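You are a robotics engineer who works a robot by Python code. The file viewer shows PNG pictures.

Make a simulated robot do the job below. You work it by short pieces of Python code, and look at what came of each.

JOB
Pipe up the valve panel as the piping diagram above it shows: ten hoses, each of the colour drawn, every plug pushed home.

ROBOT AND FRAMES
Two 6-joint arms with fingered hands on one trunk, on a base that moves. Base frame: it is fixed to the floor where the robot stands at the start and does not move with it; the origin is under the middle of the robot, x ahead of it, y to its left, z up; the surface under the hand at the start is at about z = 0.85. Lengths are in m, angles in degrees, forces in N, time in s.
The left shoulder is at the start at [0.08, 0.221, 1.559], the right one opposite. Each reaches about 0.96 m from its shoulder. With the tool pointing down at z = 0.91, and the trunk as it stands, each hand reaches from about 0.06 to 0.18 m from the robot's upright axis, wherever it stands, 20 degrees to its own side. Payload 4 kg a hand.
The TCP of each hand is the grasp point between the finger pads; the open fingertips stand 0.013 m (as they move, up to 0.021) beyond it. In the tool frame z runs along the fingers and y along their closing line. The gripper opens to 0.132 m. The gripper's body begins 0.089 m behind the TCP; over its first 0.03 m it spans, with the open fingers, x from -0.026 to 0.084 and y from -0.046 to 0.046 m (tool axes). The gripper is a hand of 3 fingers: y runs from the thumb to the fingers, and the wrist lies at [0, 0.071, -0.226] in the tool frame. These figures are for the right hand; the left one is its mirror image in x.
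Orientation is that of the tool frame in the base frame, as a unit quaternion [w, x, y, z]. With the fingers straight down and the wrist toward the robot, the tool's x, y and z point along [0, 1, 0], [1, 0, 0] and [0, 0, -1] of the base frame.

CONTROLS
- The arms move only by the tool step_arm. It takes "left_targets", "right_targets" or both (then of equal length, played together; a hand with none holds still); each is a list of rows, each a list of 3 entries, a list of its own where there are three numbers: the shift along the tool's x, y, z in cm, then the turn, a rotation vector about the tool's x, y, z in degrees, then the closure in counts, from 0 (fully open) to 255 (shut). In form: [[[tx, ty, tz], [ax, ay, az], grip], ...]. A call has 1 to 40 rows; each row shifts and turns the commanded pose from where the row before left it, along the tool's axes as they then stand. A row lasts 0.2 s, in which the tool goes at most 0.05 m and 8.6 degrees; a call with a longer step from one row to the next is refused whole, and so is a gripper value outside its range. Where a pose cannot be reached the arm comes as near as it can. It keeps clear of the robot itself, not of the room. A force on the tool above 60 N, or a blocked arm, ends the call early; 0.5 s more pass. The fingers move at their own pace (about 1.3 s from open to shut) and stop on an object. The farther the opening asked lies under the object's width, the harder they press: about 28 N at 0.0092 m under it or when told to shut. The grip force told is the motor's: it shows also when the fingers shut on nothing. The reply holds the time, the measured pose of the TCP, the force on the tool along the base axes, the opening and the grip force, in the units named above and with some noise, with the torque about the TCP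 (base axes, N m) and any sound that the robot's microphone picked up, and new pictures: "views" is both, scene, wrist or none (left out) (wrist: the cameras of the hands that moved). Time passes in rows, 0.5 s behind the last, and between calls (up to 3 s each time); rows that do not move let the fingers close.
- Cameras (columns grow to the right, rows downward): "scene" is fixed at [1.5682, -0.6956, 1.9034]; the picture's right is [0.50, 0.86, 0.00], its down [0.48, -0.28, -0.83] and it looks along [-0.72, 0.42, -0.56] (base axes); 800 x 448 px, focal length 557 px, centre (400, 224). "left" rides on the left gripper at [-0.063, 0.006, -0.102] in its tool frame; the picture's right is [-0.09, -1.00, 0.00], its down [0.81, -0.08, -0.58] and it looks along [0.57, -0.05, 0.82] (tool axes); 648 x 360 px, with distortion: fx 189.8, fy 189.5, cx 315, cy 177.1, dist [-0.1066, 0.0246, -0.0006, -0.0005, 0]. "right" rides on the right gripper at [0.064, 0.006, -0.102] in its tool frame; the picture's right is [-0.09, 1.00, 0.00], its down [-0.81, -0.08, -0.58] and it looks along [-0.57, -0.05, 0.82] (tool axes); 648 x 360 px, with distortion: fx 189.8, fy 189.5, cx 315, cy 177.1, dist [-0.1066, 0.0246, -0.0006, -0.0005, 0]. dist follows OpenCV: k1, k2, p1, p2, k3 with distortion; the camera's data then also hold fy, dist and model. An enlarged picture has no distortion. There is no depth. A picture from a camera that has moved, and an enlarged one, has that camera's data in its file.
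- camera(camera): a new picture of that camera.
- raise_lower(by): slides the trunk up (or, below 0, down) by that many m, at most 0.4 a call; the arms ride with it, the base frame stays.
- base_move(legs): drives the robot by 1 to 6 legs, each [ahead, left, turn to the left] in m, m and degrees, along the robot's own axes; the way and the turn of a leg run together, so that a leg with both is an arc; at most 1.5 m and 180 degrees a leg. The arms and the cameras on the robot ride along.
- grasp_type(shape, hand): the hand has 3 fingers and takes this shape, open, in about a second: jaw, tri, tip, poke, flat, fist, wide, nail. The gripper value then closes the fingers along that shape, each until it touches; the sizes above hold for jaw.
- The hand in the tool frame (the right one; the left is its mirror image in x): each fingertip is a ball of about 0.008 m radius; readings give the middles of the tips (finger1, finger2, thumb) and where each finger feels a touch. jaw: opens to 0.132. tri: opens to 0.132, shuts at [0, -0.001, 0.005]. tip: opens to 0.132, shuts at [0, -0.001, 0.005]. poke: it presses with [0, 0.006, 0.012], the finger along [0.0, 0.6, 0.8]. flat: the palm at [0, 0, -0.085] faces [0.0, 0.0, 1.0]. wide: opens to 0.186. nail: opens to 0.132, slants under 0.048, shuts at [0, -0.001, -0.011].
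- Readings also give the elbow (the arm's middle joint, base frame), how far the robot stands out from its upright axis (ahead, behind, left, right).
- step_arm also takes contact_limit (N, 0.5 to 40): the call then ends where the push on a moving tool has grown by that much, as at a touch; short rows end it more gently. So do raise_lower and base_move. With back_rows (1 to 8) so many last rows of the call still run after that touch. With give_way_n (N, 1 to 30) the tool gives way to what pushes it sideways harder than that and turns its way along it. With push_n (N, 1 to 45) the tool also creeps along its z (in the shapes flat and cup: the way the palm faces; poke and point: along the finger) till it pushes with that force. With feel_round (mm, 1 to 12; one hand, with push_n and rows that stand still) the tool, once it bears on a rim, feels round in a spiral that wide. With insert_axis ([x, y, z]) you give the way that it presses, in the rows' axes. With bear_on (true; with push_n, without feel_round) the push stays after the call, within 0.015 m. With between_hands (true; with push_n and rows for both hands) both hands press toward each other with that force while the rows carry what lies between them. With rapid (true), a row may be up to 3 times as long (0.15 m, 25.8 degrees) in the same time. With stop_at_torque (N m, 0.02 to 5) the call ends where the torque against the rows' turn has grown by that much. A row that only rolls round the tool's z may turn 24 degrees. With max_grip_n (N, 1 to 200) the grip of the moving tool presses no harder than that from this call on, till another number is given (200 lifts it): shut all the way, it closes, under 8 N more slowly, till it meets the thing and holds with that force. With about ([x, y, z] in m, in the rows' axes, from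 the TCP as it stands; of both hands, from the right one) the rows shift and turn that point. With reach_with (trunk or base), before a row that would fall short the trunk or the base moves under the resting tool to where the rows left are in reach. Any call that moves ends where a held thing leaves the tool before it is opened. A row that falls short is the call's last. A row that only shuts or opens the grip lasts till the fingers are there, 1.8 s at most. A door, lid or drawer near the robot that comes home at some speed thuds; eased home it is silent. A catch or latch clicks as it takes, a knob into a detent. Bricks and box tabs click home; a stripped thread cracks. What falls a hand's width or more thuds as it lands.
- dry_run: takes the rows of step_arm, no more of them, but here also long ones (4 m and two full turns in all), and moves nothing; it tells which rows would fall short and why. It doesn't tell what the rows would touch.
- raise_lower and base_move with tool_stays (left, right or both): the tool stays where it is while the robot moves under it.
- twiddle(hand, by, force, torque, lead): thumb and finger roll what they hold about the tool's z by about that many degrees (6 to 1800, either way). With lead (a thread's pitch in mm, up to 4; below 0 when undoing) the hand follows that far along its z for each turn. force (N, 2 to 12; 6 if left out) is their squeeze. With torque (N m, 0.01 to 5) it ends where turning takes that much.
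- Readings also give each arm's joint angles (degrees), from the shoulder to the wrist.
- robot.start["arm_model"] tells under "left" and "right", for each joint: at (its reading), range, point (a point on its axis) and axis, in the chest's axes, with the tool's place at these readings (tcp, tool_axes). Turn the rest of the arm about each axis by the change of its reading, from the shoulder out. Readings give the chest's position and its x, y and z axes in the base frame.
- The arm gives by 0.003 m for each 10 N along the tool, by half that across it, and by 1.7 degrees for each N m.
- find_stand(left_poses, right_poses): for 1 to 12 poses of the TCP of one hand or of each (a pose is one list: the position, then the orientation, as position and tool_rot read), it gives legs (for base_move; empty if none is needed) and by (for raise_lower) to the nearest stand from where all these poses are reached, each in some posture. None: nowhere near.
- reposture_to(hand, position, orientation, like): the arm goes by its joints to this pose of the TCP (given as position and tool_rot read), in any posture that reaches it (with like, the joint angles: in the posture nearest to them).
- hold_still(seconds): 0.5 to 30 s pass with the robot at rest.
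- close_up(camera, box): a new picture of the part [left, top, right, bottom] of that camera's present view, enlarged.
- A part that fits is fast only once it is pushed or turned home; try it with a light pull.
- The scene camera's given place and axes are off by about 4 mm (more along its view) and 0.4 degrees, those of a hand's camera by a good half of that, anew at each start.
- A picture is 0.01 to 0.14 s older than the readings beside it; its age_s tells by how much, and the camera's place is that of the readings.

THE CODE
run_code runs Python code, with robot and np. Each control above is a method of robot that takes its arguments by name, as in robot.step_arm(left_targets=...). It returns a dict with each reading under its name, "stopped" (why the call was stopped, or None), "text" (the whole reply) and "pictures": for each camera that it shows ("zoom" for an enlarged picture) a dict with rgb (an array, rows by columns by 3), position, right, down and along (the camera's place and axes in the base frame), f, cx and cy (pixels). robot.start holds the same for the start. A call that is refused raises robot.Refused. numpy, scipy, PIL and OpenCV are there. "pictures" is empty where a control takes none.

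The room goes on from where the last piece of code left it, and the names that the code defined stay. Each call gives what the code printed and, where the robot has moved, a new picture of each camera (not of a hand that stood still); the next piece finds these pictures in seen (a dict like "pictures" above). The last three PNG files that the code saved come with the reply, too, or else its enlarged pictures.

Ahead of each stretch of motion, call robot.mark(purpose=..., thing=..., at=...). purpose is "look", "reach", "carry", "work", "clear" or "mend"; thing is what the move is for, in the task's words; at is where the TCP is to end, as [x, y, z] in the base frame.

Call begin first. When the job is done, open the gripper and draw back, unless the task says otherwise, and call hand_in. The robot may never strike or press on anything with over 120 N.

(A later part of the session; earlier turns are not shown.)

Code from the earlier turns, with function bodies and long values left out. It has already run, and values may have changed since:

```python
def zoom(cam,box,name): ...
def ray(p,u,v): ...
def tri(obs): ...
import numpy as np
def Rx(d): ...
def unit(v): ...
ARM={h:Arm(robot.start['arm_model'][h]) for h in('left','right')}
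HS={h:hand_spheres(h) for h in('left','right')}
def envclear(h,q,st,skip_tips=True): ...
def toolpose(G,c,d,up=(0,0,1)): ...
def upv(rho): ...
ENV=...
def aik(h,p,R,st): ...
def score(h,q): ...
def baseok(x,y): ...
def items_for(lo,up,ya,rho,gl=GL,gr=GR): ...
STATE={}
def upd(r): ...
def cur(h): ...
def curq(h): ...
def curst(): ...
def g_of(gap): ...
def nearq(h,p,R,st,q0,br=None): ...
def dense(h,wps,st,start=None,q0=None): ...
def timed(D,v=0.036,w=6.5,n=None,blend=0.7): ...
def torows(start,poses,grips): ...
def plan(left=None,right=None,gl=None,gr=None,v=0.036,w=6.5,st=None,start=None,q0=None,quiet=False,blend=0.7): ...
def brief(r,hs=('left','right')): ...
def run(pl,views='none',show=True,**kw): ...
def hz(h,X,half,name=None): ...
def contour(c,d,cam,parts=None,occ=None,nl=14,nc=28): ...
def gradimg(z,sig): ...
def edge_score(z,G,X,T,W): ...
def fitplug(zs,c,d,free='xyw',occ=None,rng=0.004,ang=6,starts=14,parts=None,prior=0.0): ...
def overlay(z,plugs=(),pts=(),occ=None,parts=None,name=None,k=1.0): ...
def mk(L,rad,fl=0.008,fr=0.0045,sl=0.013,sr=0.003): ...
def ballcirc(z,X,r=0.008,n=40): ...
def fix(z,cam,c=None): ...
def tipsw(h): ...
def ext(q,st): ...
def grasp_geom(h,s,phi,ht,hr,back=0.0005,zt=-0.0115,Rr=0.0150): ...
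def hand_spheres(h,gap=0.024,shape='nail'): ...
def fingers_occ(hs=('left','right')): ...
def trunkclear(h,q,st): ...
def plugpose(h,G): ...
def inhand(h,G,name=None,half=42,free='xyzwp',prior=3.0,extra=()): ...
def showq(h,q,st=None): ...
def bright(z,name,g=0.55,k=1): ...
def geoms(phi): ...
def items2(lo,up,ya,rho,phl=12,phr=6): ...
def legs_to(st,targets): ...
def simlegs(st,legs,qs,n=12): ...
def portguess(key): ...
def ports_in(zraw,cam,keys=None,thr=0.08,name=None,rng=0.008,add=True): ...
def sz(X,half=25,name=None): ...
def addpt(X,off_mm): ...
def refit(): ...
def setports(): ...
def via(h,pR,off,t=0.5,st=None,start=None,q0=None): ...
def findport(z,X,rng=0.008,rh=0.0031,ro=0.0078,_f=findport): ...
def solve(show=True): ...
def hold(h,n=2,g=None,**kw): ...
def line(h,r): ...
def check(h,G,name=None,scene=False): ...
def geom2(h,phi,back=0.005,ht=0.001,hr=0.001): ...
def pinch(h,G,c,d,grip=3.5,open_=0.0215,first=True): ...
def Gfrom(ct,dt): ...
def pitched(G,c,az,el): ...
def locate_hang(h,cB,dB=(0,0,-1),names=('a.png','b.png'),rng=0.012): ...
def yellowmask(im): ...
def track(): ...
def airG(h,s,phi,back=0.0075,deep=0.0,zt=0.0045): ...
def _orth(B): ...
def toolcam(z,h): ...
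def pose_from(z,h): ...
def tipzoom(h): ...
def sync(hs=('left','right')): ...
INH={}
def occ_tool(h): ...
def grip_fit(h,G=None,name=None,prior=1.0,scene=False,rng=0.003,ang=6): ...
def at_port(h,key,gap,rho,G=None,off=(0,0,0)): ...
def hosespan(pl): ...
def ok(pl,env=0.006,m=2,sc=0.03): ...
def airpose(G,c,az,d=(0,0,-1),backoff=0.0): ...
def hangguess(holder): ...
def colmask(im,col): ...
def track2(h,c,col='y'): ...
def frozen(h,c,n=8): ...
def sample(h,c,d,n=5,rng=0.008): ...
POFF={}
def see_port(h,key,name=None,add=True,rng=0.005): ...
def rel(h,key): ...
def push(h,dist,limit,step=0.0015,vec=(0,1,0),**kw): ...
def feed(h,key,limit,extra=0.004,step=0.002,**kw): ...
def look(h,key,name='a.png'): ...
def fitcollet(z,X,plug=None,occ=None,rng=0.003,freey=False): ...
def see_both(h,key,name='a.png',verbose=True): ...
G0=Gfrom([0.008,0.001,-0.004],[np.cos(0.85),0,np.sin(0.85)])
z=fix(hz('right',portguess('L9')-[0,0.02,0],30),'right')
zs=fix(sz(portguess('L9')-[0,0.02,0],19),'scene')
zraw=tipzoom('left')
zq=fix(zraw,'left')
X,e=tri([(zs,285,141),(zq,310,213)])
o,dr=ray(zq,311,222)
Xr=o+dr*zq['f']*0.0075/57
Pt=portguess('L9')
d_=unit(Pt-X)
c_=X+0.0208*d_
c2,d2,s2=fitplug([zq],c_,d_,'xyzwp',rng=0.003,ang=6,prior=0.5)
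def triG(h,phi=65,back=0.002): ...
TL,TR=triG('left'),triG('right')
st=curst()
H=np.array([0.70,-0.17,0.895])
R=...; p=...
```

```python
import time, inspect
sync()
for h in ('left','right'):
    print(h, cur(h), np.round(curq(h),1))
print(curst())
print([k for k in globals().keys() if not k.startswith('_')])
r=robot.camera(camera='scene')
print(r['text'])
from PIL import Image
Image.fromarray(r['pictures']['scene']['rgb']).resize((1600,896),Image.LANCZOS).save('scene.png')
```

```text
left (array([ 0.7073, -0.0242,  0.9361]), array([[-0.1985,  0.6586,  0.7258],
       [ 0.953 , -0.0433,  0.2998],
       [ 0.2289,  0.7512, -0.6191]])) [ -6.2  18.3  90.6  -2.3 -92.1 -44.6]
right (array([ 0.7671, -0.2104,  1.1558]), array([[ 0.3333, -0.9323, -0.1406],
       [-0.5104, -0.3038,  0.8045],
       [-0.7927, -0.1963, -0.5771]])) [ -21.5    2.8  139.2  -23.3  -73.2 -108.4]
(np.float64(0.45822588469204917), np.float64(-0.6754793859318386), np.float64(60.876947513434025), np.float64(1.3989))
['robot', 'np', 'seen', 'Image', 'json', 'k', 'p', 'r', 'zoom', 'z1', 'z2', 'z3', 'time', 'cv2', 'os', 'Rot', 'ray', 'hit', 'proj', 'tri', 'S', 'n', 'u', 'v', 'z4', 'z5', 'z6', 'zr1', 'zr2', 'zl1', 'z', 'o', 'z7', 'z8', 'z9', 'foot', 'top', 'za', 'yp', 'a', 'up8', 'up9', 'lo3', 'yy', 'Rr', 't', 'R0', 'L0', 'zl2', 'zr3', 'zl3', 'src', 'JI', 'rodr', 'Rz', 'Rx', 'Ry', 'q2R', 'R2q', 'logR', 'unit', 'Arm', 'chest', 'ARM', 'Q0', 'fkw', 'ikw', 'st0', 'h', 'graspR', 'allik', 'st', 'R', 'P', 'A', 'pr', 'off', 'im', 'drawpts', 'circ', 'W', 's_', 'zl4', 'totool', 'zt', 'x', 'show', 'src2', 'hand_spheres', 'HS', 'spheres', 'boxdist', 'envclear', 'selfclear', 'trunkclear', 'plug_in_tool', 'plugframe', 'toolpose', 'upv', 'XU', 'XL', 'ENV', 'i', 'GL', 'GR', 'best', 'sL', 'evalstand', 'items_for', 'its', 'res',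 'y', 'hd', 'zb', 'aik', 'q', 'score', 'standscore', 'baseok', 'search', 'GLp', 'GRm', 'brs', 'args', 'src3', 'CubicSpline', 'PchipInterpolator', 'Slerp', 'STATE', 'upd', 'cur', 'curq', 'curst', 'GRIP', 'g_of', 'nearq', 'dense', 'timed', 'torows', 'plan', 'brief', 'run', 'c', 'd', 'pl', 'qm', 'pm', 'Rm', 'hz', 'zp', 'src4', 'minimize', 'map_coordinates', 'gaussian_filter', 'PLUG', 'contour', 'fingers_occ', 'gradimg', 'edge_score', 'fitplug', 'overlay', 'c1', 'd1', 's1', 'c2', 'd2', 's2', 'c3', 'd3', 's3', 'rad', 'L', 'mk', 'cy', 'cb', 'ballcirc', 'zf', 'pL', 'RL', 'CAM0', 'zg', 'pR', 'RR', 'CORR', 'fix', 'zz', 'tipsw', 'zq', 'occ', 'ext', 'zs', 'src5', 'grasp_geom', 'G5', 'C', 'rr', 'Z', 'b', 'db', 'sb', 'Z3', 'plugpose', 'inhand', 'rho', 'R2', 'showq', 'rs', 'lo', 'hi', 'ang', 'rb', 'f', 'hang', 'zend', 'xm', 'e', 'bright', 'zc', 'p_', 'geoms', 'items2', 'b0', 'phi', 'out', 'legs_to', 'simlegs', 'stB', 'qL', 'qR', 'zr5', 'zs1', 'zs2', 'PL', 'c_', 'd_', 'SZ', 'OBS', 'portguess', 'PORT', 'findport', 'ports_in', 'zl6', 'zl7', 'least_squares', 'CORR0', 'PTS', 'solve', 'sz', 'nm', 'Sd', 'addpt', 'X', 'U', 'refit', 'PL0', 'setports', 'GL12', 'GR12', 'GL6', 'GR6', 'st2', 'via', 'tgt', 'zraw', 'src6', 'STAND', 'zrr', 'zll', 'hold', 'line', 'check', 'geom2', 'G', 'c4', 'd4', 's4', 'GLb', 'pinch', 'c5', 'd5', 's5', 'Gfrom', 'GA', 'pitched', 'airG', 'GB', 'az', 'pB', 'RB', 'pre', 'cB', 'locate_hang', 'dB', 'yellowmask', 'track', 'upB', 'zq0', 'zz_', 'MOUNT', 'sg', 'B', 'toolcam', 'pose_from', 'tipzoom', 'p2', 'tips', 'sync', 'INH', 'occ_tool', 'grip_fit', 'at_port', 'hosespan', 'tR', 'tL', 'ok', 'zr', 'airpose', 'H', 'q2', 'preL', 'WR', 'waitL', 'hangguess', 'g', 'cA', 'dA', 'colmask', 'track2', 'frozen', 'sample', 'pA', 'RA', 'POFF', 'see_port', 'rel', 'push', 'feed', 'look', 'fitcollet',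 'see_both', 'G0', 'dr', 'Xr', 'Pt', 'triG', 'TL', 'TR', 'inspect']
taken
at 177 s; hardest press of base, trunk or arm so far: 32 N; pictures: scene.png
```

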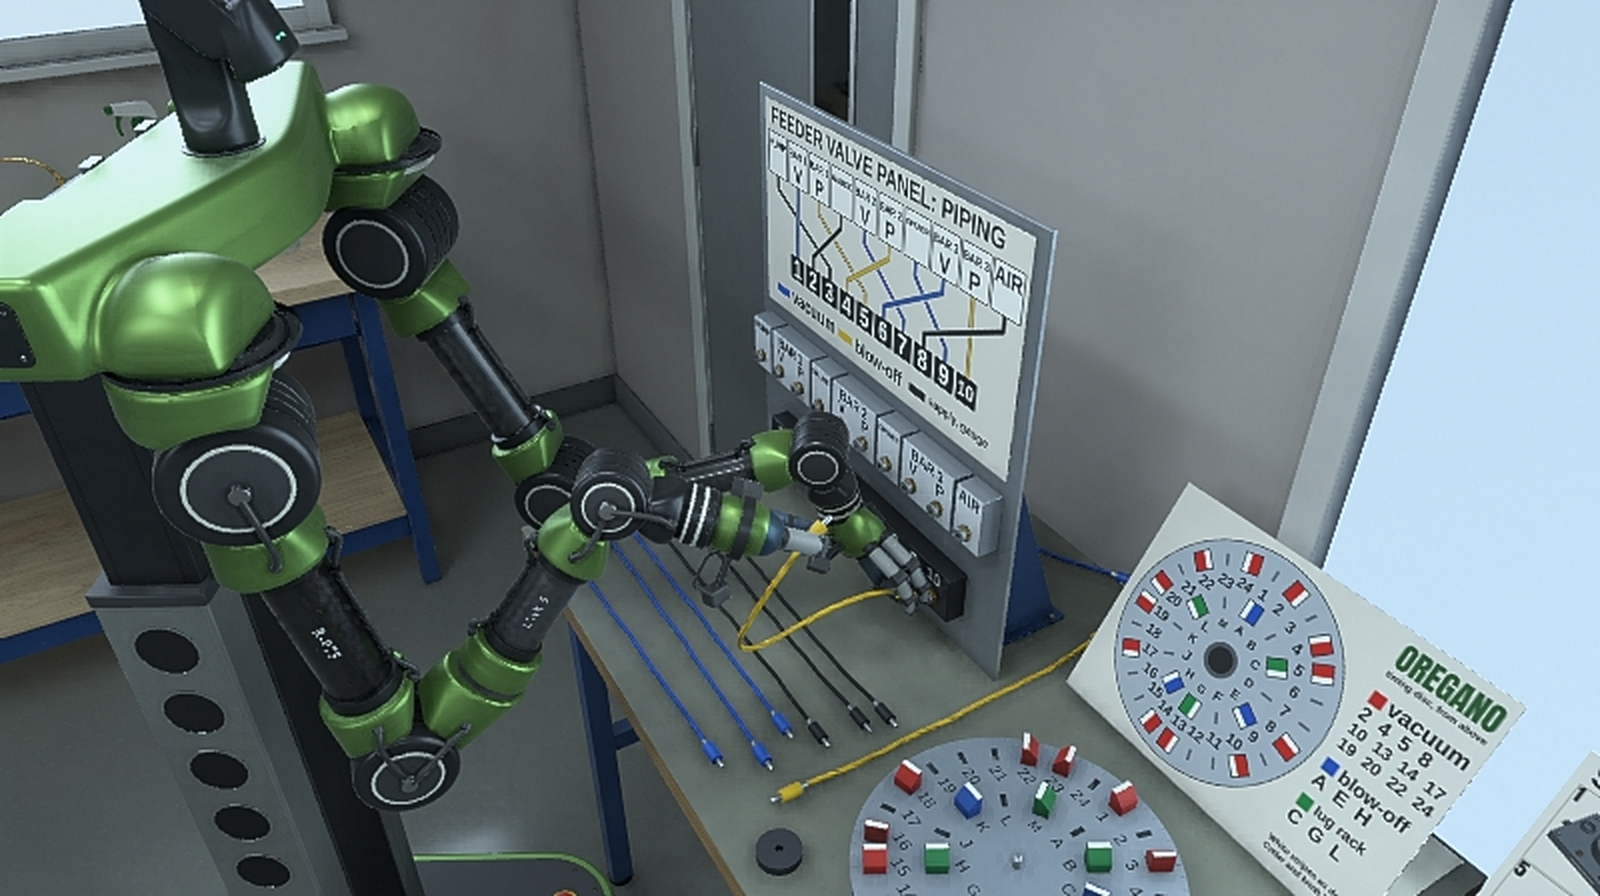

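```python
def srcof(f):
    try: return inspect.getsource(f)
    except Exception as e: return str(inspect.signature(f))
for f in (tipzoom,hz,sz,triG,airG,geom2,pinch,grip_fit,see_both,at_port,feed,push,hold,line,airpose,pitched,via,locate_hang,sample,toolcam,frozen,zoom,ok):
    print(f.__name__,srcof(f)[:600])
zl=tipzoom('left'); zr=tipzoom('right')
print(type(zl))
a=robot.camera(camera='left')['pictures']['left']; b=robot.camera(camera='right')['pictures']['right']
im=np.vstack([a['rgb'],b['rgb']]); Image.fromarray(im).resize((1296,1440),Image.LANCZOS).save('hands.png')
print({k:STATE[k] for k in STATE if 'finger' in k or 'shape' in k})
```

```text
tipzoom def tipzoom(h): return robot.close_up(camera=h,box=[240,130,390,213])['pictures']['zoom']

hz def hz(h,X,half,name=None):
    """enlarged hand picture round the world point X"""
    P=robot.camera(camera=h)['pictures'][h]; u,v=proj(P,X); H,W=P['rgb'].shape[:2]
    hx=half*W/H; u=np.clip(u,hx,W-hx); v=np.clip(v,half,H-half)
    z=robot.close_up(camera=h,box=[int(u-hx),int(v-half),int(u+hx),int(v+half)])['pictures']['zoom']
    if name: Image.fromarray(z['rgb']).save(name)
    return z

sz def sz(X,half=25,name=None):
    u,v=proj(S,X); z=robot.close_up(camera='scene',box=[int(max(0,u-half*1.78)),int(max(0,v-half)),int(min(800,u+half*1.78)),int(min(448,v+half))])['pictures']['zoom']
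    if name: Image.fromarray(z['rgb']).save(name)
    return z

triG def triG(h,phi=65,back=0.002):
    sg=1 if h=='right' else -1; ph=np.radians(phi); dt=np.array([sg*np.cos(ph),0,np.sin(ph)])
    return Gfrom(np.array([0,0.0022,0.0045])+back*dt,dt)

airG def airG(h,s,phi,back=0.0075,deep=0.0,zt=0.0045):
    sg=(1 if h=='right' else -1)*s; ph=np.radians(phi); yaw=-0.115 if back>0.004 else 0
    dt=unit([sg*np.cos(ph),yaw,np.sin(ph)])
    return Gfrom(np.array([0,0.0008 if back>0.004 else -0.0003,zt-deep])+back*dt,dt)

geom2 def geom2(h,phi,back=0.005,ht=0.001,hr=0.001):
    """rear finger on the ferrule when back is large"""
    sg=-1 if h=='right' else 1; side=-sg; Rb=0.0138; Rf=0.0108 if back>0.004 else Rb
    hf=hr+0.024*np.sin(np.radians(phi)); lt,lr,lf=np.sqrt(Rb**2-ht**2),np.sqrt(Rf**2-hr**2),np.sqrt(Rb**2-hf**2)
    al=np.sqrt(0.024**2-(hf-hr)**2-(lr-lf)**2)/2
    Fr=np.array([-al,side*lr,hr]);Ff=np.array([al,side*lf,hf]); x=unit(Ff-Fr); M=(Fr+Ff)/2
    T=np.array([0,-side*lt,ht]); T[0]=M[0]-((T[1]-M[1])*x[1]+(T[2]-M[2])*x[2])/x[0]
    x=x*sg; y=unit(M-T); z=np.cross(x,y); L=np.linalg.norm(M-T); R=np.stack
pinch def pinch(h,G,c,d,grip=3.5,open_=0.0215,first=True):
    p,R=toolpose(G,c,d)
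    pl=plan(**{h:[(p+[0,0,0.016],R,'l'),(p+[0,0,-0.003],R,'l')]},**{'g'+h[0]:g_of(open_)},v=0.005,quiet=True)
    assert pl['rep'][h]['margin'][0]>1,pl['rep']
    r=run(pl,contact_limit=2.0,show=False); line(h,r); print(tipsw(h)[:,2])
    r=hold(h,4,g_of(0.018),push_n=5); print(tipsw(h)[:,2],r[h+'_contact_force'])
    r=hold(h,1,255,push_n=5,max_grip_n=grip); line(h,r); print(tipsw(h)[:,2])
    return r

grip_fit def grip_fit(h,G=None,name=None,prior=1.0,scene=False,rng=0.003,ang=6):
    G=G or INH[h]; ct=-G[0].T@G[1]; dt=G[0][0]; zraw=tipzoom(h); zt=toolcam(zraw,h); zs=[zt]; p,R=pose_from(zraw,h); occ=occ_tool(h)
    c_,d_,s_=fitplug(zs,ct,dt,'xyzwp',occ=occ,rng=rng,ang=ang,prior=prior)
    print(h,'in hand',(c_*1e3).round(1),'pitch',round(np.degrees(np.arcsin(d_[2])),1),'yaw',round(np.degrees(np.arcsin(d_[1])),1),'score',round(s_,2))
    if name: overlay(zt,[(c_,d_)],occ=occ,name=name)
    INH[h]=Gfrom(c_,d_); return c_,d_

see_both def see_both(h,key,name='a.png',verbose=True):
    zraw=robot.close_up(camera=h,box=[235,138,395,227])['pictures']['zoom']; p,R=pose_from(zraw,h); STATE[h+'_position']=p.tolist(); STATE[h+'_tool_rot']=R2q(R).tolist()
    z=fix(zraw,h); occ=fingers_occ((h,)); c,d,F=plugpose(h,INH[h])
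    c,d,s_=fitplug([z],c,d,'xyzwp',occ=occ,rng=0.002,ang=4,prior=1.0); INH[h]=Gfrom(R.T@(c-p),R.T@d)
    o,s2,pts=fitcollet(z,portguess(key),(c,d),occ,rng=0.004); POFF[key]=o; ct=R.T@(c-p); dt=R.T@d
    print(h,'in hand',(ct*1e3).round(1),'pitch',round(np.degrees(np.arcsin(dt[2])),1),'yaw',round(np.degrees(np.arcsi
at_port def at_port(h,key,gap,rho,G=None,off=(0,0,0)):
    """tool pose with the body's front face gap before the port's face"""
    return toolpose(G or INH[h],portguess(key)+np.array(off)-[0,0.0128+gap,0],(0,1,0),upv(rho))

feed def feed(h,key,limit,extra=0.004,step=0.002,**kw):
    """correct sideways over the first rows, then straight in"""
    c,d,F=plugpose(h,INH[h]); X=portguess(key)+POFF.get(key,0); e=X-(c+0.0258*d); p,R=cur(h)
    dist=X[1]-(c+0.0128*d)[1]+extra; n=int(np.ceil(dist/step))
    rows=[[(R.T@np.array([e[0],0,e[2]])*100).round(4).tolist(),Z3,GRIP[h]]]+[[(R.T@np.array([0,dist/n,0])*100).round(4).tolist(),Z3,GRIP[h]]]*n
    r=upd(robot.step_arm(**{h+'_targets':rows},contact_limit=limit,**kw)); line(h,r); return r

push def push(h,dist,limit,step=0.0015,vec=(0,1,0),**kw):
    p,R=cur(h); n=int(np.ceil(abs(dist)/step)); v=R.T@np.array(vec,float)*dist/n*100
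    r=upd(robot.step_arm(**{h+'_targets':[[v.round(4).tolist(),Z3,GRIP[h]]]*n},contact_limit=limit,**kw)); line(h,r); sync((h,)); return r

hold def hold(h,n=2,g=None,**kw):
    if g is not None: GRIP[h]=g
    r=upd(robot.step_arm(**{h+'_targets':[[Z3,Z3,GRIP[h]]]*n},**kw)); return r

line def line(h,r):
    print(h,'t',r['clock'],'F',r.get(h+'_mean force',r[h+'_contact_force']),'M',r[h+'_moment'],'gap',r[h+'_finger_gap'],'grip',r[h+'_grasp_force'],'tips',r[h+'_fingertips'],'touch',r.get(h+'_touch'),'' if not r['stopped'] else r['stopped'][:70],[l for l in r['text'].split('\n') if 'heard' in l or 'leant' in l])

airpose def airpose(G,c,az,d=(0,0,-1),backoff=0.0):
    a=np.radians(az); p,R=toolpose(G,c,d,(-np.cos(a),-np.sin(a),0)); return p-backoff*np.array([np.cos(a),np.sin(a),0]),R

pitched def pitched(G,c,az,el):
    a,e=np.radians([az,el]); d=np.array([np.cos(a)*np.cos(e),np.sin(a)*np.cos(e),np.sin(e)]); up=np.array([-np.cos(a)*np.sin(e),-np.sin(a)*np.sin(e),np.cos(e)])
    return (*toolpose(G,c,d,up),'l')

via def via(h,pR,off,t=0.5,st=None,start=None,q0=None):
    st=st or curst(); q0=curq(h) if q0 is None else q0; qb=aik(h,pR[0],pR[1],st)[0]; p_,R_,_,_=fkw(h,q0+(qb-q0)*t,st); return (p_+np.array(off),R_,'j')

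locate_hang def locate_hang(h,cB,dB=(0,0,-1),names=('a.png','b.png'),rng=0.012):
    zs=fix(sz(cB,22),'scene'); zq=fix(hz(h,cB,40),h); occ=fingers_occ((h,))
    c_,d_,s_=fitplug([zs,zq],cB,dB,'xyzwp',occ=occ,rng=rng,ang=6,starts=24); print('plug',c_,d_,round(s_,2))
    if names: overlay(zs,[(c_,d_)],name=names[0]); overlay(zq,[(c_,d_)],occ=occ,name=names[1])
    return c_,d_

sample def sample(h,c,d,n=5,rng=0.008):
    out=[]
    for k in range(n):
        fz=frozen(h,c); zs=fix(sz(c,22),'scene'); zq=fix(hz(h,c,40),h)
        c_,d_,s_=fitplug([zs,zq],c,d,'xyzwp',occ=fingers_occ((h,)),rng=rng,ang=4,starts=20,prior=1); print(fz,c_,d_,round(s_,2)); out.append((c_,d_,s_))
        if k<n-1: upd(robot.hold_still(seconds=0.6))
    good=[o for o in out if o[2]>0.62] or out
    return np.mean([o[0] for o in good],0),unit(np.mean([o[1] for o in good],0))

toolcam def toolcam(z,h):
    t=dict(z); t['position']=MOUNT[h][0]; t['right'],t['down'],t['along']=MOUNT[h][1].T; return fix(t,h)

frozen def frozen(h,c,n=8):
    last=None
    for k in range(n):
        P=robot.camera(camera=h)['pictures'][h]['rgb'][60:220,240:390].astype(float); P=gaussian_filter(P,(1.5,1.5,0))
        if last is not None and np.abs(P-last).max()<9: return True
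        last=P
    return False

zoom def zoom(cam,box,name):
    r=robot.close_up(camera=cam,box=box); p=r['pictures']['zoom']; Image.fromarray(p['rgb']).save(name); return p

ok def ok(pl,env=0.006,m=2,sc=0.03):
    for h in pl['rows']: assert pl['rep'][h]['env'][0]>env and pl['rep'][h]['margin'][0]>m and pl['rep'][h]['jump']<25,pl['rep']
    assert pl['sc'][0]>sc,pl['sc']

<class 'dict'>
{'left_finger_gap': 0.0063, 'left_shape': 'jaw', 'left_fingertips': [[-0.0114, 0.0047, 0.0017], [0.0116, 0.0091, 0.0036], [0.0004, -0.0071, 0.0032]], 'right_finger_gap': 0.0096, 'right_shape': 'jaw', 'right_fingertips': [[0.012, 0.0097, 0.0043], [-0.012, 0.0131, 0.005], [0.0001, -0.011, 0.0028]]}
at 177 s; hardest press of base, trunk or arm so far: 32 N; pictures: hands.png
```

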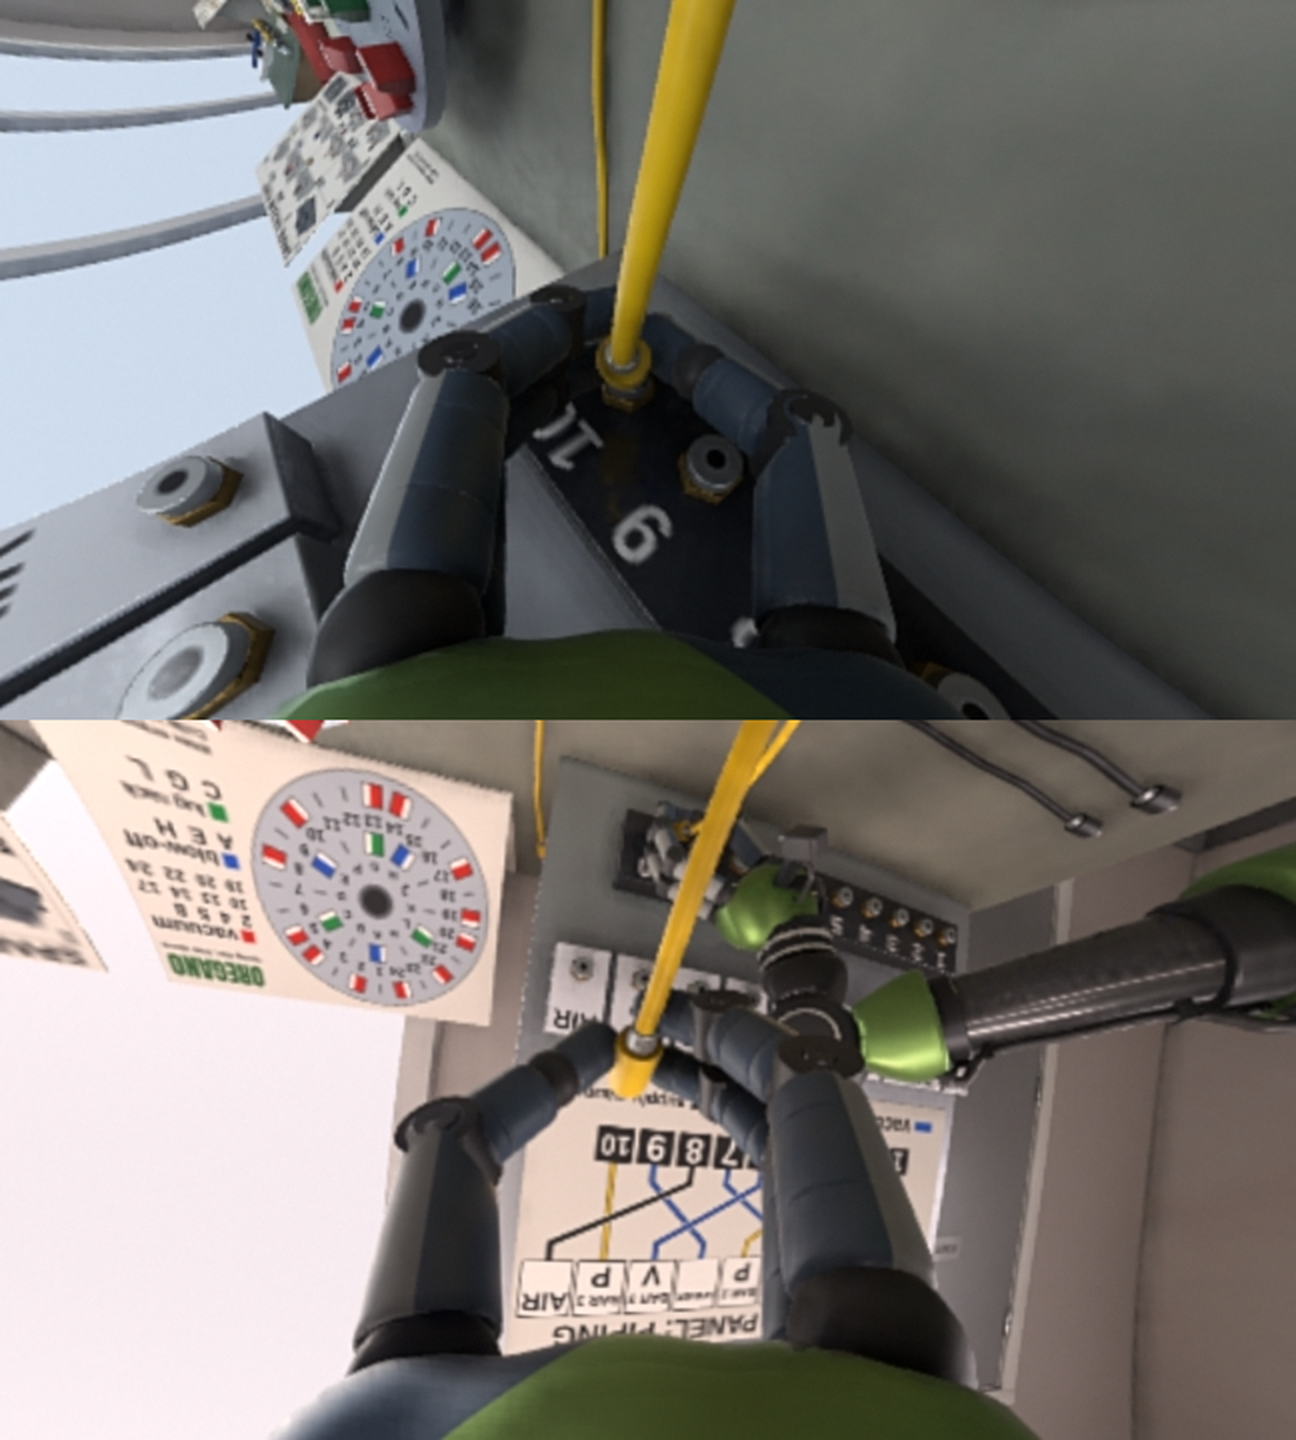

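```python
def gam(a,g=0.5): return (255*(a/255.)**g).astype(np.uint8)
zl=tipzoom('left'); zr=tipzoom('right')
Image.fromarray(np.vstack([gam(zl['rgb'],0.5),gam(zr['rgb'],0.65)])).save('a.png')
z=sz(cur('right')[0],22); z2=sz(cur('left')[0],22)
Image.fromarray(np.vstack([gam(z['rgb'],0.75),gam(z2['rgb'],0.65)])).save('b.png')
print(zl['rgb'].shape)
print(robot.start['text'][:3000])
```

```text
(359, 648, 3)
clock: 0.0
left_position: [0.601, 0.2204, 0.9422]
left_tool_rot: [-0.001, 0.707, 0.707, 0.0]
left_contact_force: [-0.5, -0.1, -0.2]
left_moment: [-0.01, -0.03, -0.02]
left_finger_gap: 0.132
left_grasp_force: 0.0
left_shape: jaw
left_fingertips: [[-0.0117, 0.0736, 0.0048], [0.0124, 0.0739, 0.0054], [0.0001, -0.075, 0.0039]]
left_joint angles: [0.0, 38.8, 0.0, 37.2, 0.0, -115.9, 0.0]
left_elbow: [0.3434, 0.2203, 1.2908]
right_position: [0.5998, -0.2209, 0.9423]
right_tool_rot: [-0.001, 0.707, 0.707, -0.001]
right_contact_force: [-0.1, 0.7, -0.2]
right_moment: [-0.02, -0.03, -0.02]
right_finger_gap: 0.1319
right_grasp_force: 0.1
right_shape: jaw
right_fingertips: [[0.0122, 0.0735, 0.005], [-0.0112, 0.0736, 0.0055], [-0.0004, -0.075, 0.0037]]
right_joint angles: [0.0, 38.7, 0.0, 37.3, 0.0, -115.9, 0.0]
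right_elbow: [0.343, -0.2232, 1.288]
trunk travel left (down, up): [-0.811, 0.029]
robot x, y, heading: [0.0007, -0.0002, -0.2]
stands out: [0.726, 0.29, 0.293, 0.293]
chest position: [0.0064, -0.0003, 1.5586]
chest axes: [[1.0, 0.0, -0.0036], [0.0, 1.0, 0.0], [0.0036, 0.0, 1.0]]
at 177 s; hardest press of base, trunk or arm so far: 32 N; pictures: a.png, b.png
```

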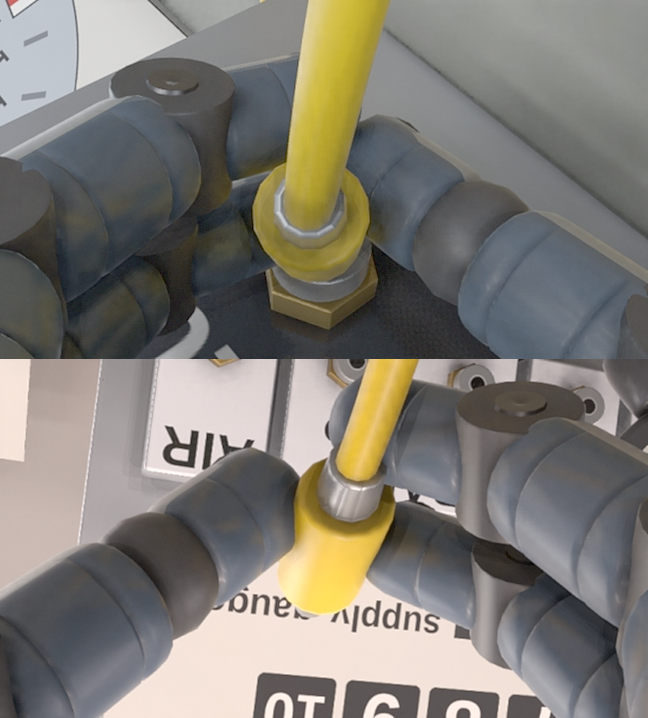

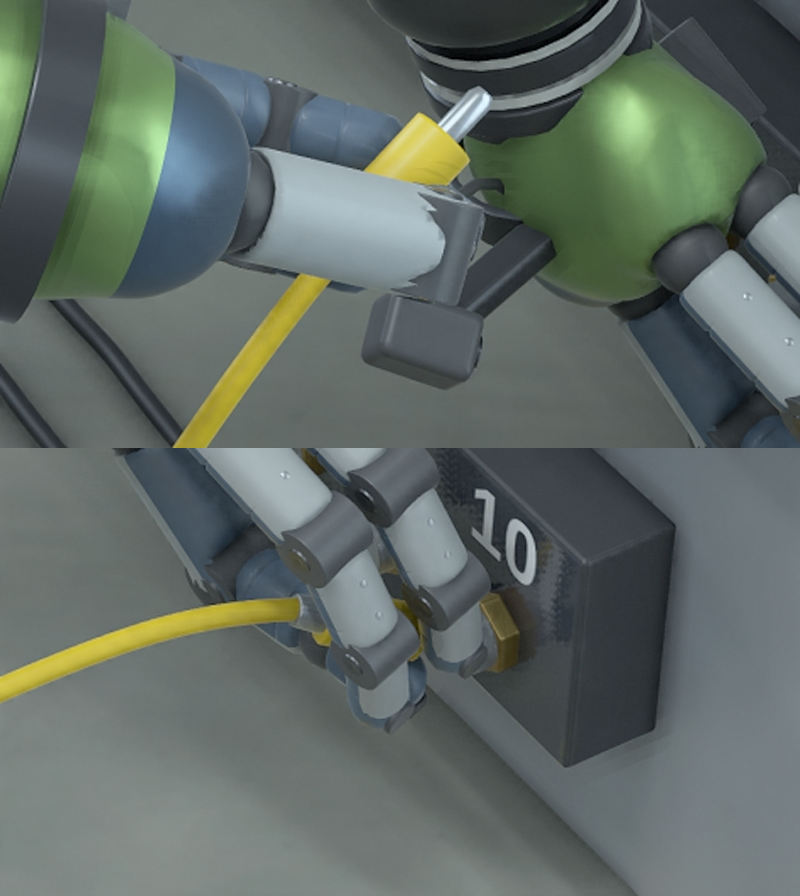

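```python
np.set_printoptions(suppress=True,precision=4,linewidth=200)
for h in ARM: 
    a=ARM[h]; print(h,[k for k in vars(a)]); print(getattr(a,'lo',None),getattr(a,'hi',None)); print(a.q0,a.p.round(3),a.a.round(2),a.tcp)
print({k:np.round(v,3).tolist() for k,v in ENV.items() if not k.startswith(('br','U','L'))})
st=curst()
def T(h,phi=65,back=0.002): return triG(h,phi,back)
def qs(h,pR,st):
    s=aik(h,pR[0],pR[1],st)
    if not s: return 'none'
    return ' | '.join(str(np.round(q).astype(int).tolist())+' m%d'%ARM[h].margin(q).min() for q in s)
for h in ARM:
    HS[h]=hand_spheres(h,0.016,'jaw')
for h in ARM:
  for key in('L9','U8','L3','U3'):
    for rho in(-180,-135,-90,-45,0,45,90,135):
        pR=toolpose(T(h,82),portguess(key)-[0,0.013,0],(0,1,0),upv(rho)); s=aik(h,*pR,st)
        if s:
            q=s[0]; m=ARM[h].margin(q).min()
            if m>0: print(h,key,rho,np.round(q).astype(int).tolist(),'m%d'%m,'env %.3f'%envclear(h,q,st)[0],envclear(h,q,st)[1:],'tr %.2f'%trunkclear(h,q,st),'y',pR[1][:,1].round(1))
```

```text
left ['q0', 'lim', 'p', 'a', 'tcp', 'R']
None None
[   0.     38.76   37.24    0.   -115.86    0.  ] [[ 0.074  0.221  0.104]
 [ 0.074  0.221  0.   ]
 [ 0.34   0.221 -0.267]
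 [ 0.437  0.221 -0.33 ]
 [ 0.663  0.221 -0.386]
 [ 0.618  0.221 -0.44 ]] [[-0.    0.    1.  ]
 [ 0.   -1.    0.  ]
 [ 0.   -1.    0.  ]
 [-0.97  0.    0.24]
 [ 0.   -1.   -0.  ]
 [ 0.64 -0.    0.77]] [ 0.5935  0.2208 -0.6117]
right ['q0', 'lim', 'p', 'a', 'tcp', 'R']
None None
[   0.     38.74   37.34    0.   -115.94    0.  ] [[ 0.074 -0.221  0.104]
 [ 0.074 -0.221  0.   ]
 [ 0.34  -0.221 -0.267]
 [ 0.437 -0.221 -0.33 ]
 [ 0.663 -0.221 -0.385]
 [ 0.618 -0.221 -0.439]] [[ 0.    0.   -1.  ]
 [ 0.   -1.    0.  ]
 [ 0.   -1.    0.  ]
 [ 0.97  0.   -0.24]
 [ 0.   -1.    0.  ]
 [-0.64  0.   -0.77]] [ 0.5935 -0.2209 -0.6114]
{'table': [0.18, 1.6, -0.385, 0.31, 0.8, 0.85], 'panel': [0.188, 0.804, 0.043, 0.053, 0.85, 1.468], 'blocks': [0.222, 0.777, 0.015, 0.044, 1.047, 1.127], 'manif': [0.282, 0.73, 0.012, 0.044, 0.906, 0.975], 'card': [0.85, 1.4, 0.11, 0.35, 0.85, 1.15], 'wheel': [0.885, 1.2, -0.27, 0.06, 0.85, 0.89], 'wall': [-1.5, 2.5, 0.376, 0.6, 0.0, 2.5], 'bench': [-1.45, -0.77, -2.2, -0.33, 0.0, 0.9], 'leg1': [0.215, 0.267, -0.353, -0.3, 0.0, 0.8]}
left L9 -135 [-33, 30, 44, -67, -90, 59] m24 env 0.009 (26, 'table') tr 0.20 y [0.7 0.  0.7]
left L9 -90 [-31, 20, 67, -49, -71, 78] m43 env 0.017 (7, 'L9') tr 0.15 y [-0.  0.  1.]
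left L9 -45 [-27, 11, 79, -38, -43, 102] m67 env 0.019 (7, 'L9') tr 0.11 y [-0.7  0.   0.7]
left L9 45 [-24, 9, 66, -154, -42, -76] m9 env 0.008 (28, 'table') tr 0.11 y [-0.7  0.  -0.7]
left L9 90 [-27, 20, 42, -145, -81, -42] m19 env -0.035 (28, 'table') tr 0.16 y [-0.  0. -1.]
left U8 -180 [-33, 25, 66, -96, -102, 3] m12 env 0.017 (7, 'U8') tr 0.17 y [1. 0. 0.]
left U8 -135 [-33, 25, 76, -69, -100, 34] m14 env 0.019 (7, 'U8') tr 0.17 y [0.7 0.  0.7]
left U8 -90 [-31, 21, 90, -45, -87, 61] m27 env 0.017 (7, 'U8') tr 0.16 y [-0.  0.  1.]
left U8 -45 [-27, 13, 100, -28, -62, 87] m46 env 0.019 (7, 'U8') tr 0.12 y [-0.7  0.   0.7]
left U8 0 [-24, 7, 102, -28, -28, 122] m44 env 0.017 (7, 'U8') tr 0.10 y [-1.  0.  0.]
left U8 45 [-24, 5, 94, -129, -21, -106] m35 env 0.019 (7, 'U8') tr 0.09 y [-0.7  0.  -0.7]
left U8 90 [-27, 10, 81, -138, -58, -61] m25 env 0.017 (7, 'U8') tr 0.11 y [-0.  0. -1.]
left U8 135 [-31, 19, 69, -122, -88, -30] m26 env 0.019 (7, 'U8') tr 0.15 y [ 0.7  0.  -0.7]
left L3 -180 [-11, -5, 81, -98, -82, 20] m33 env -0.018 (26, 'table') tr 0.05 y [1. 0. 0.]
left L3 -135 [-11, -7, 93, -68, -75, 39] m40 env 0.010 (26, 'table') tr 0.05 y [0.7 0.  0.7]
left L3 -90 [-5, -12, 104, -38, -58, 53] m42 env 0.017 (7, 'L3') tr 0.03 y [-0.  0.  1.]
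left L3 -45 [4, -16, 109, 3, -35, 52] m38 env 0.019 (7, 'L3') tr 0.02 y [-0.7  0.   0.7]
left L3 0 [13, -18, 103, 85, -24, 8] m43 env 0.018 (7, 'L3') tr 0.00 y [-1.  0.  0.]
left L3 45 [14, -15, 91, 152, -41, -20] m11 env 0.008 (29, 'table') tr 0.01 y [-0.7  0.  -0.7]
left L3 135 [-4, -6, 75, -131, -78, 0] m32 env -0.040 (28, 'table') tr 0.05 y [ 0.7  0.  -0.7]
left U3 -180 [-8, -10, 110, -94, -77, -3] m37 env 0.017 (7, 'U3') tr 0.04 y [1. 0. 0.]
left U3 -135 [-9, -9, 118, -63, -82, 16] m29 env 0.019 (7, 'U3') tr 0.04 y [0.7 0.  0.7]
left U3 -90 [-3, -10, 127, -30, -76, 36] m20 env 0.017 (7, 'U3') tr 0.04 y [-0.  0.  1.]
left U3 -45 [8, -14, 131, 5, -59, 50] m16 env 0.019 (7, 'U3') tr 0.02 y [-0.7  0.   0.7]
left U3 0 [17, -18, 127, 50, -37, 48] m20 env 0.018 (7, 'U3') tr -0.00 y [-1.  0.  0.]
left U3 45 [17, -19, 118, 124, -26, 14] m28 env 0.019 (7, 'U3') tr -0.00 y [-0.7  0.  -0.7]
left U3 135 [-2, -14, 106, -126, -61, -18] m38 env 0.019 (7, 'U3') tr 0.03 y [ 0.7  0.  -0.7]
right L9 -180 [-35, 19, 50, -115, -53, 37] m47 env -0.018 (26, 'table') tr 0.14 y [-1.  0. -0.]
right L9 -135 [-30, 25, 33, -155, -69, 31] m8 env -0.036 (29, 'table') tr 0.18 y [-0.7  0.  -0.7]
right L9 -45 [-18, 20, 50, 131, -62, 1] m33 env 0.005 (28, 'table') tr 0.17 y [ 0.7  0.  -0.7]
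right L9 0 [-18, 16, 67, 88, -51, 0] m64 env 0.018 (7, 'L9') tr 0.15 y [1. 0. 0.]
right L9 45 [-24, 14, 76, 40, -44, 6] m70 env 0.019 (7, 'L9') tr 0.13 y [0.7 0.  0.7]
right L9 90 [-31, 13, 76, -11, -41, 15] m70 env 0.018 (7, 'L9') tr 0.12 y [0. 0. 1.]
right L9 135 [-35, 15, 67, -66, -42, 28] m64 env 0.009 (26, 'table') tr 0.12 y [-0.7  0.   0.7]
right U8 -180 [-35, 13, 83, -93, -46, 2] m64 env 0.017 (7, 'U8') tr 0.11 y [-1.  0. -0.]
right U8 -135 [-30, 13, 76, -144, -41, 11] m20 env 0.019 (7, 'U8') tr 0.12 y [-0.7  0.  -0.7]
right U8 -90 [-23, 14, 76, 164, -42, 21] m0 env 0.018 (7, 'U8') tr 0.13 y [ 0.  0. -1.]
right U8 -45 [-18, 14, 83, 114, -47, 29] m49 env 0.019 (7, 'U8') tr 0.14 y [ 0.7  0.  -0.7]
right U8 0 [-19, 15, 91, 70, -55, 30] m55 env 0.018 (7, 'U8') tr 0.15 y [1. 0. 0.]
right U8 45 [-24, 15, 97, 30, -63, 22] m49 env 0.019 (7, 'U8') tr 0.14 y [0.7 0.  0.7]
right U8 90 [-31, 15, 97, -8, -63, 10] m49 env 0.017 (7, 'U8') tr 0.13 y [0. 0. 1.]
right U8 135 [-36, 14, 92, -48, -56, 2] m55 env 0.019 (7, 'U8') tr 0.12 y [-0.7  0.   0.7]
right L3 -45 [-49, 26, 41, 162, -48, -31] m2 env 0.009 (28, 'table') tr 0.14 y [ 0.7  0.  -0.7]
right L3 0 [-50, 20, 60, 99, -20, -7] m57 env 0.018 (7, 'L3') tr 0.12 y [1. 0. 0.]
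right L3 45 [-54, 22, 64, 3, -28, 53] m52 env 0.019 (7, 'L3') tr 0.11 y [0.7 0.  0.7]
right L3 90 [-60, 27, 55, -41, -47, 57] m47 env 0.017 (7, 'L3') tr 0.11 y [0. 0. 1.]
right L3 135 [-63, 38, 29, -76, -63, 56] m26 env 0.009 (26, 'table') tr 0.13 y [-0.7  0.   0.7]
right U3 -180 [-64, 32, 54, -97, -76, 11] m38 env 0.017 (7, 'U3') tr 0.11 y [-1.  0. -0.]
right U3 -135 [-61, 29, 53, -129, -69, -9] m34 env 0.020 (7, 'U3') tr 0.11 y [-0.7  0.  -0.7]
right U3 -90 [-55, 23, 63, -161, -47, -25] m3 env 0.018 (7, 'U3') tr 0.11 y [ 0.  0. -1.]
right U3 -45 [-51, 19, 76, 146, -21, -12] m17 env 0.020 (7, 'U3') tr 0.11 y [ 0.7  0.  -0.7]
right U3 0 [-52, 20, 84, 42, -27, 54] m55 env 0.018 (7, 'U3') tr 0.11 y [1. 0. 0.]
right U3 45 [-56, 24, 85, 0, -51, 56] m50 env 0.019 (7, 'U3') tr 0.11 y [0.7 0.  0.7]
right U3 90 [-61, 28, 77, -33, -67, 43] m45 env 0.017 (7, 'U3') tr 0.11 y [0. 0. 1.]
right U3 135 [-65, 31, 65, -65, -75, 27] m40 env 0.018 (7, 'U3') tr 0.10 y [-0.7  0.   0.7]
at 177 s; hardest press of base, trunk or arm so far: 32 N; pictures: none, as the robot has not moved
```

```python
print(ARM['left'].lim,ARM['right'].lim)
def endon(h,c,d,side,phi=65,lean=0,back=0.002):
    """end-on grasp: plug at c along d; the hand's body lies towards 'side'; lean: turn about tool x (deg)"""
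    p,R=toolpose(triG(h,phi,back),c,d,side); Rl=R@Rx(lean); ct=R.T@(np.array(c)-p)
    return np.array(c)-Rl@ct,Rl
def azv(az): return np.array([np.cos(np.radians(az)),np.sin(np.radians(az)),0])
def rep(h,pR,st):
    s=aik(h,pR[0],pR[1],st)
    if not s: return 'none'
    q=s[0]; m=ARM[h].margin(q); e=envclear(h,q,st)
    return '%s m%d/J%d env %.3f %s tr %.2f'%(np.round(q).astype(int).tolist(),m.min(),m.argmin(),e[0],e[2],trunkclear(h,q,st))
st=curst()
for zt in (1.40,1.56):
  s_=(*st[:3],zt)
  for c in ((0.70,-0.08),(0.62,-0.18),(0.5,-0.18)):
    for az in (90,120,150):
      for lean in (0,-15):
        pR=endon('left',(*c,0.876),(0,0,-1),-azv(az),lean=lean)
        print(zt,c,az,lean,rep('left',pR,s_),'z',pR[1][:,2].round(2))
```

```text
[[-107.  107.]
 [ -66.  124.]
 [   2.  147.]
 [-164.  164.]
 [-115.  115.]
 [-172.  172.]] [[-107.  107.]
 [ -66.  124.]
 [   2.  147.]
 [-164.  164.]
 [-115.  115.]
 [-172.  172.]]
1.4 (0.7, -0.08) 90 0 [-26, 30, 65, -44, -114, -37] m1/J4 env 0.026 table tr 0.21 z [ 0.    0.42 -0.91]
1.4 (0.7, -0.08) 90 -15 [-23, 21, 81, -36, -105, -41] m10/J4 env 0.028 table tr 0.17 z [ 0.26  0.41 -0.88]
1.4 (0.7, -0.08) 120 0 [-25, 44, 41, -28, -123, -4] m-7/J4 env 0.026 table tr 0.27 z [-0.21  0.37 -0.91]
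1.4 (0.7, -0.08) 120 -15 [-24, 29, 67, -29, -118, -10] m-3/J4 env 0.028 table tr 0.21 z [ 0.02  0.48 -0.88]
1.4 (0.7, -0.08) 150 0 none z [-0.37  0.21 -0.91]
1.4 (0.7, -0.08) 150 -15 [-23, 40, 49, -13, -122, 25] m-6/J4 env 0.028 table tr 0.26 z [-0.22  0.43 -0.88]
1.4 (0.62, -0.18) 90 0 [-31, 10, 95, -46, -124, -41] m-8/J4 env 0.026 table tr 0.10 z [ 0.    0.42 -0.91]
1.4 (0.62, -0.18) 90 -15 [-27, 2, 106, -37, -112, -41] m2/J4 env 0.028 table tr 0.07 z [ 0.26  0.41 -0.88]
1.4 (0.62, -0.18) 120 0 [-28, 19, 82, -32, -139, -10] m-23/J4 env 0.026 table tr 0.15 z [-0.21  0.37 -0.91]
1.4 (0.62, -0.18) 120 -15 [-29, 10, 97, -31, -128, -11] m-13/J4 env 0.028 table tr 0.10 z [ 0.02  0.48 -0.88]
1.4 (0.62, -0.18) 150 0 [-24, 26, 71, -5, -143, 29] m-28/J4 env 0.026 table tr 0.20 z [-0.37  0.21 -0.91]
1.4 (0.62, -0.18) 150 -15 [-27, 17, 86, -13, -136, 25] m-21/J4 env 0.028 table tr 0.15 z [-0.22  0.43 -0.88]
1.4 (0.5, -0.18) 90 0 [-21, -5, 112, -49, -118, -51] m-3/J4 env 0.026 table tr 0.05 z [ 0.    0.42 -0.91]
1.4 (0.5, -0.18) 90 -15 [-14, -12, 120, -36, -105, -52] m9/J4 env 0.028 table tr 0.04 z [ 0.26  0.41 -0.88]
1.4 (0.5, -0.18) 120 0 [-19, 4, 102, -41, -137, -25] m-22/J4 env 0.026 table tr 0.09 z [-0.21  0.37 -0.91]
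1.4 (0.5, -0.18) 120 -15 [-18, -5, 113, -35, -125, -23] m-9/J4 env 0.028 table tr 0.05 z [ 0.02  0.48 -0.88]
1.4 (0.5, -0.18) 150 0 [-15, 12, 92, -18, -148, 12] m-32/J4 env 0.026 table tr 0.13 z [-0.37  0.21 -0.91]
1.4 (0.5, -0.18) 150 -15 [-17, 3, 105, -22, -138, 10] m-22/J4 env 0.028 table tr 0.09 z [-0.22  0.43 -0.88]
1.56 (0.7, -0.08) 90 0 none z [ 0.    0.42 -0.91]
1.56 (0.7, -0.08) 90 -15 [-23, 26, 45, -35, -80, -24] m34/J4 env 0.028 table tr 0.20 z [ 0.26  0.41 -0.88]
1.56 (0.7, -0.08) 120 0 none z [-0.21  0.37 -0.91]
1.56 (0.7, -0.08) 120 -15 none z [ 0.02  0.48 -0.88]
1.56 (0.7, -0.08) 150 0 none z [-0.37  0.21 -0.91]
1.56 (0.7, -0.08) 150 -15 none z [-0.22  0.43 -0.88]
1.56 (0.62, -0.18) 90 0 [-31, 13, 64, -38, -103, -21] m12/J4 env 0.026 table tr 0.12 z [ 0.    0.42 -0.91]
1.56 (0.62, -0.18) 90 -15 [-27, 3, 78, -34, -90, -26] m24/J4 env 0.028 table tr 0.08 z [ 0.26  0.41 -0.88]
1.56 (0.62, -0.18) 120 0 [-28, 25, 46, -22, -111, 6] m3/J4 env 0.026 table tr 0.18 z [-0.21  0.37 -0.91]
1.56 (0.62, -0.18) 120 -15 [-29, 11, 67, -24, -104, 3] m11/J4 env 0.028 table tr 0.11 z [ 0.02  0.48 -0.88]
1.56 (0.62, -0.18) 150 0 none z [-0.37  0.21 -0.91]
1.56 (0.62, -0.18) 150 -15 [-27, 21, 53, -10, -108, 31] m7/J4 env 0.028 table tr 0.17 z [-0.22  0.43 -0.88]
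1.56 (0.5, -0.18) 90 0 [-21, -4, 84, -42, -99, -30] m15/J4 env 0.026 table tr 0.06 z [ 0.    0.42 -0.91]
1.56 (0.5, -0.18) 90 -15 [-14, -11, 93, -35, -83, -37] m31/J4 env 0.028 table tr 0.04 z [ 0.26  0.41 -0.88]
1.56 (0.5, -0.18) 120 0 [-19, 6, 73, -29, -115, -6] m0/J4 env 0.026 table tr 0.10 z [-0.21  0.37 -0.91]
1.56 (0.5, -0.18) 120 -15 [-18, -4, 86, -29, -102, -8] m13/J4 env 0.028 table tr 0.06 z [ 0.02  0.48 -0.88]
1.56 (0.5, -0.18) 150 0 [-15, 15, 61, -11, -121, 21] m-5/J4 env 0.026 table tr 0.15 z [-0.37  0.21 -0.91]
1.56 (0.5, -0.18) 150 -15 [-17, 4, 77, -16, -112, 20] m3/J4 env 0.028 table tr 0.09 z [-0.22  0.43 -0.88]
at 177 s; hardest press of base, trunk or arm so far: 32 N; pictures: none, as the robot has not moved
```

```python
def edgepose(h,y,droop=15,phi=55,roll=0,lean=0,x=0.15,z=0.85):
    a=np.radians(droop); d=np.array([-np.cos(a),0,-np.sin(a)]); up=np.array([-np.sin(a),0,np.cos(a)])
    r=np.radians(roll); side=up*np.cos(r)+np.array([0,-1,0])*np.sin(r)
    return endon(h,(x,y,z),d,side,phi,lean)
for s_ in [(0.46,-0.675,61,1.45),(0.46,-0.62,90,1.45),(0.40,-0.66,90,1.40),(0.40,-0.66,105,1.45),(0.46,-0.60,110,1.5)]:
    print(s_)
    for y in(-0.34,-0.12):
        for h in ARM:
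            for roll in(0,30):
                print('  ',h,y,roll,rep(h,edgepose(h,y,roll=roll),s_))
```

```text
(0.46, -0.675, 61, 1.45)
   left -0.34 0 [32, -44, 118, -49, -37, -168] m4/J5 env 0.003 table tr -0.10
   left -0.34 30 [15, -48, 110, -97, -50, -98] m18/J1 env -0.009 table tr -0.04
   right -0.34 0 none
   right -0.34 30 [-76, 28, 53, 33, -77, 10] m30/J0 env -0.003 table tr 0.05
   left -0.12 0 [30, -11, 99, -40, -48, -180] m-7/J5 env 0.003 table tr 0.03
   left -0.12 30 [27, -17, 96, -84, -38, -121] m48/J1 env -0.009 table tr -0.01
   right -0.12 0 none
   right -0.12 30 none
(0.46, -0.62, 90, 1.45)
   left -0.34 0 [-25, -35, 116, -54, -62, -151] m20/J5 env 0.003 table tr 0.08
   left -0.34 30 [-44, -38, 108, -81, -78, -105] m27/J1 env -0.009 table tr 0.09
   right -0.34 0 [-55, 14, 71, 54, -85, 34] m29/J4 env 0.002 table tr 0.08
   right -0.34 30 [-63, 8, 82, 30, -76, 29] m38/J4 env -0.002 table tr 0.05
   left -0.12 0 [-10, -3, 92, -46, -56, -170] m2/J5 env 0.003 table tr 0.06
   left -0.12 30 [-14, -10, 90, -82, -50, -121] m51/J5 env -0.009 table tr 0.04
   right -0.12 0 none
   right -0.12 30 [-43, 34, 42, 34, -76, 4] m38/J4 env -0.002 table tr 0.19
(0.4, -0.66, 90, 1.4)
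   left -0.34 0 [-35, -27, 119, -52, -78, -155] m16/J5 env 0.003 table tr 0.08
   left -0.34 30 [-49, -31, 113, -78, -85, -117] m30/J4 env -0.009 table tr 0.09
   right -0.34 0 [-46, 10, 85, 54, -98, 37] m17/J4 env 0.002 table tr 0.08
   right -0.34 30 [-54, 3, 96, 31, -89, 26] m25/J4 env -0.002 table tr 0.05
   left -0.12 0 [-17, 4, 92, -46, -66, -170] m1/J5 env 0.003 table tr 0.09
   left -0.12 30 [-22, -3, 91, -76, -59, -129] m42/J5 env -0.009 table tr 0.06
   right -0.12 0 none
   right -0.12 30 [-36, 29, 59, 33, -90, 4] m25/J4 env -0.002 table tr 0.19
(0.4, -0.66, 105, 1.45)
   left -0.34 0 [-45, -17, 104, -53, -70, -154] m17/J5 env 0.003 table tr 0.08
   left -0.34 30 [-55, -21, 99, -80, -75, -114] m40/J4 env -0.009 table tr 0.08
   right -0.34 0 [-34, 1, 87, 54, -92, 34] m23/J4 env 0.002 table tr 0.06
   right -0.34 30 [-44, -5, 96, 31, -80, 26] m34/J4 env -0.002 table tr 0.05
   left -0.12 0 [-31, 15, 69, -51, -58, -161] m11/J5 env 0.003 table tr 0.13
   left -0.12 30 [-35, 9, 69, -83, -56, -117] m54/J5 env -0.009 table tr 0.09
   right -0.12 0 [-17, 34, 40, 50, -96, 12] m18/J4 env 0.003 table tr 0.25
   right -0.12 30 [-22, 19, 66, 33, -87, 4] m27/J4 env -0.001 table tr 0.16
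(0.46, -0.6, 110, 1.5)
   left -0.34 0 [-41, -24, 101, -56, -57, -150] m21/J5 env 0.003 table tr 0.08
   left -0.34 30 [-53, -27, 93, -86, -67, -103] m38/J1 env -0.009 table tr 0.09
   right -0.34 0 [-42, 3, 77, 55, -76, 34] m39/J4 env 0.002 table tr 0.06
   right -0.34 30 [-53, -2, 85, 29, -65, 34] m49/J4 env -0.002 table tr 0.05
   left -0.12 0 [-30, 8, 70, -52, -49, -159] m12/J5 env 0.003 table tr 0.10
   left -0.12 30 [-34, 3, 67, -90, -49, -108] m63/J5 env -0.009 table tr 0.07
   right -0.12 0 [-20, 31, 36, 53, -86, 12] m29/J4 env 0.002 table tr 0.23
   right -0.12 30 [-27, 17, 61, 34, -75, 8] m39/J4 env -0.002 table tr 0.14
at 177 s; hardest press of base, trunk or arm so far: 32 N; pictures: none, as the robot has not moved
```

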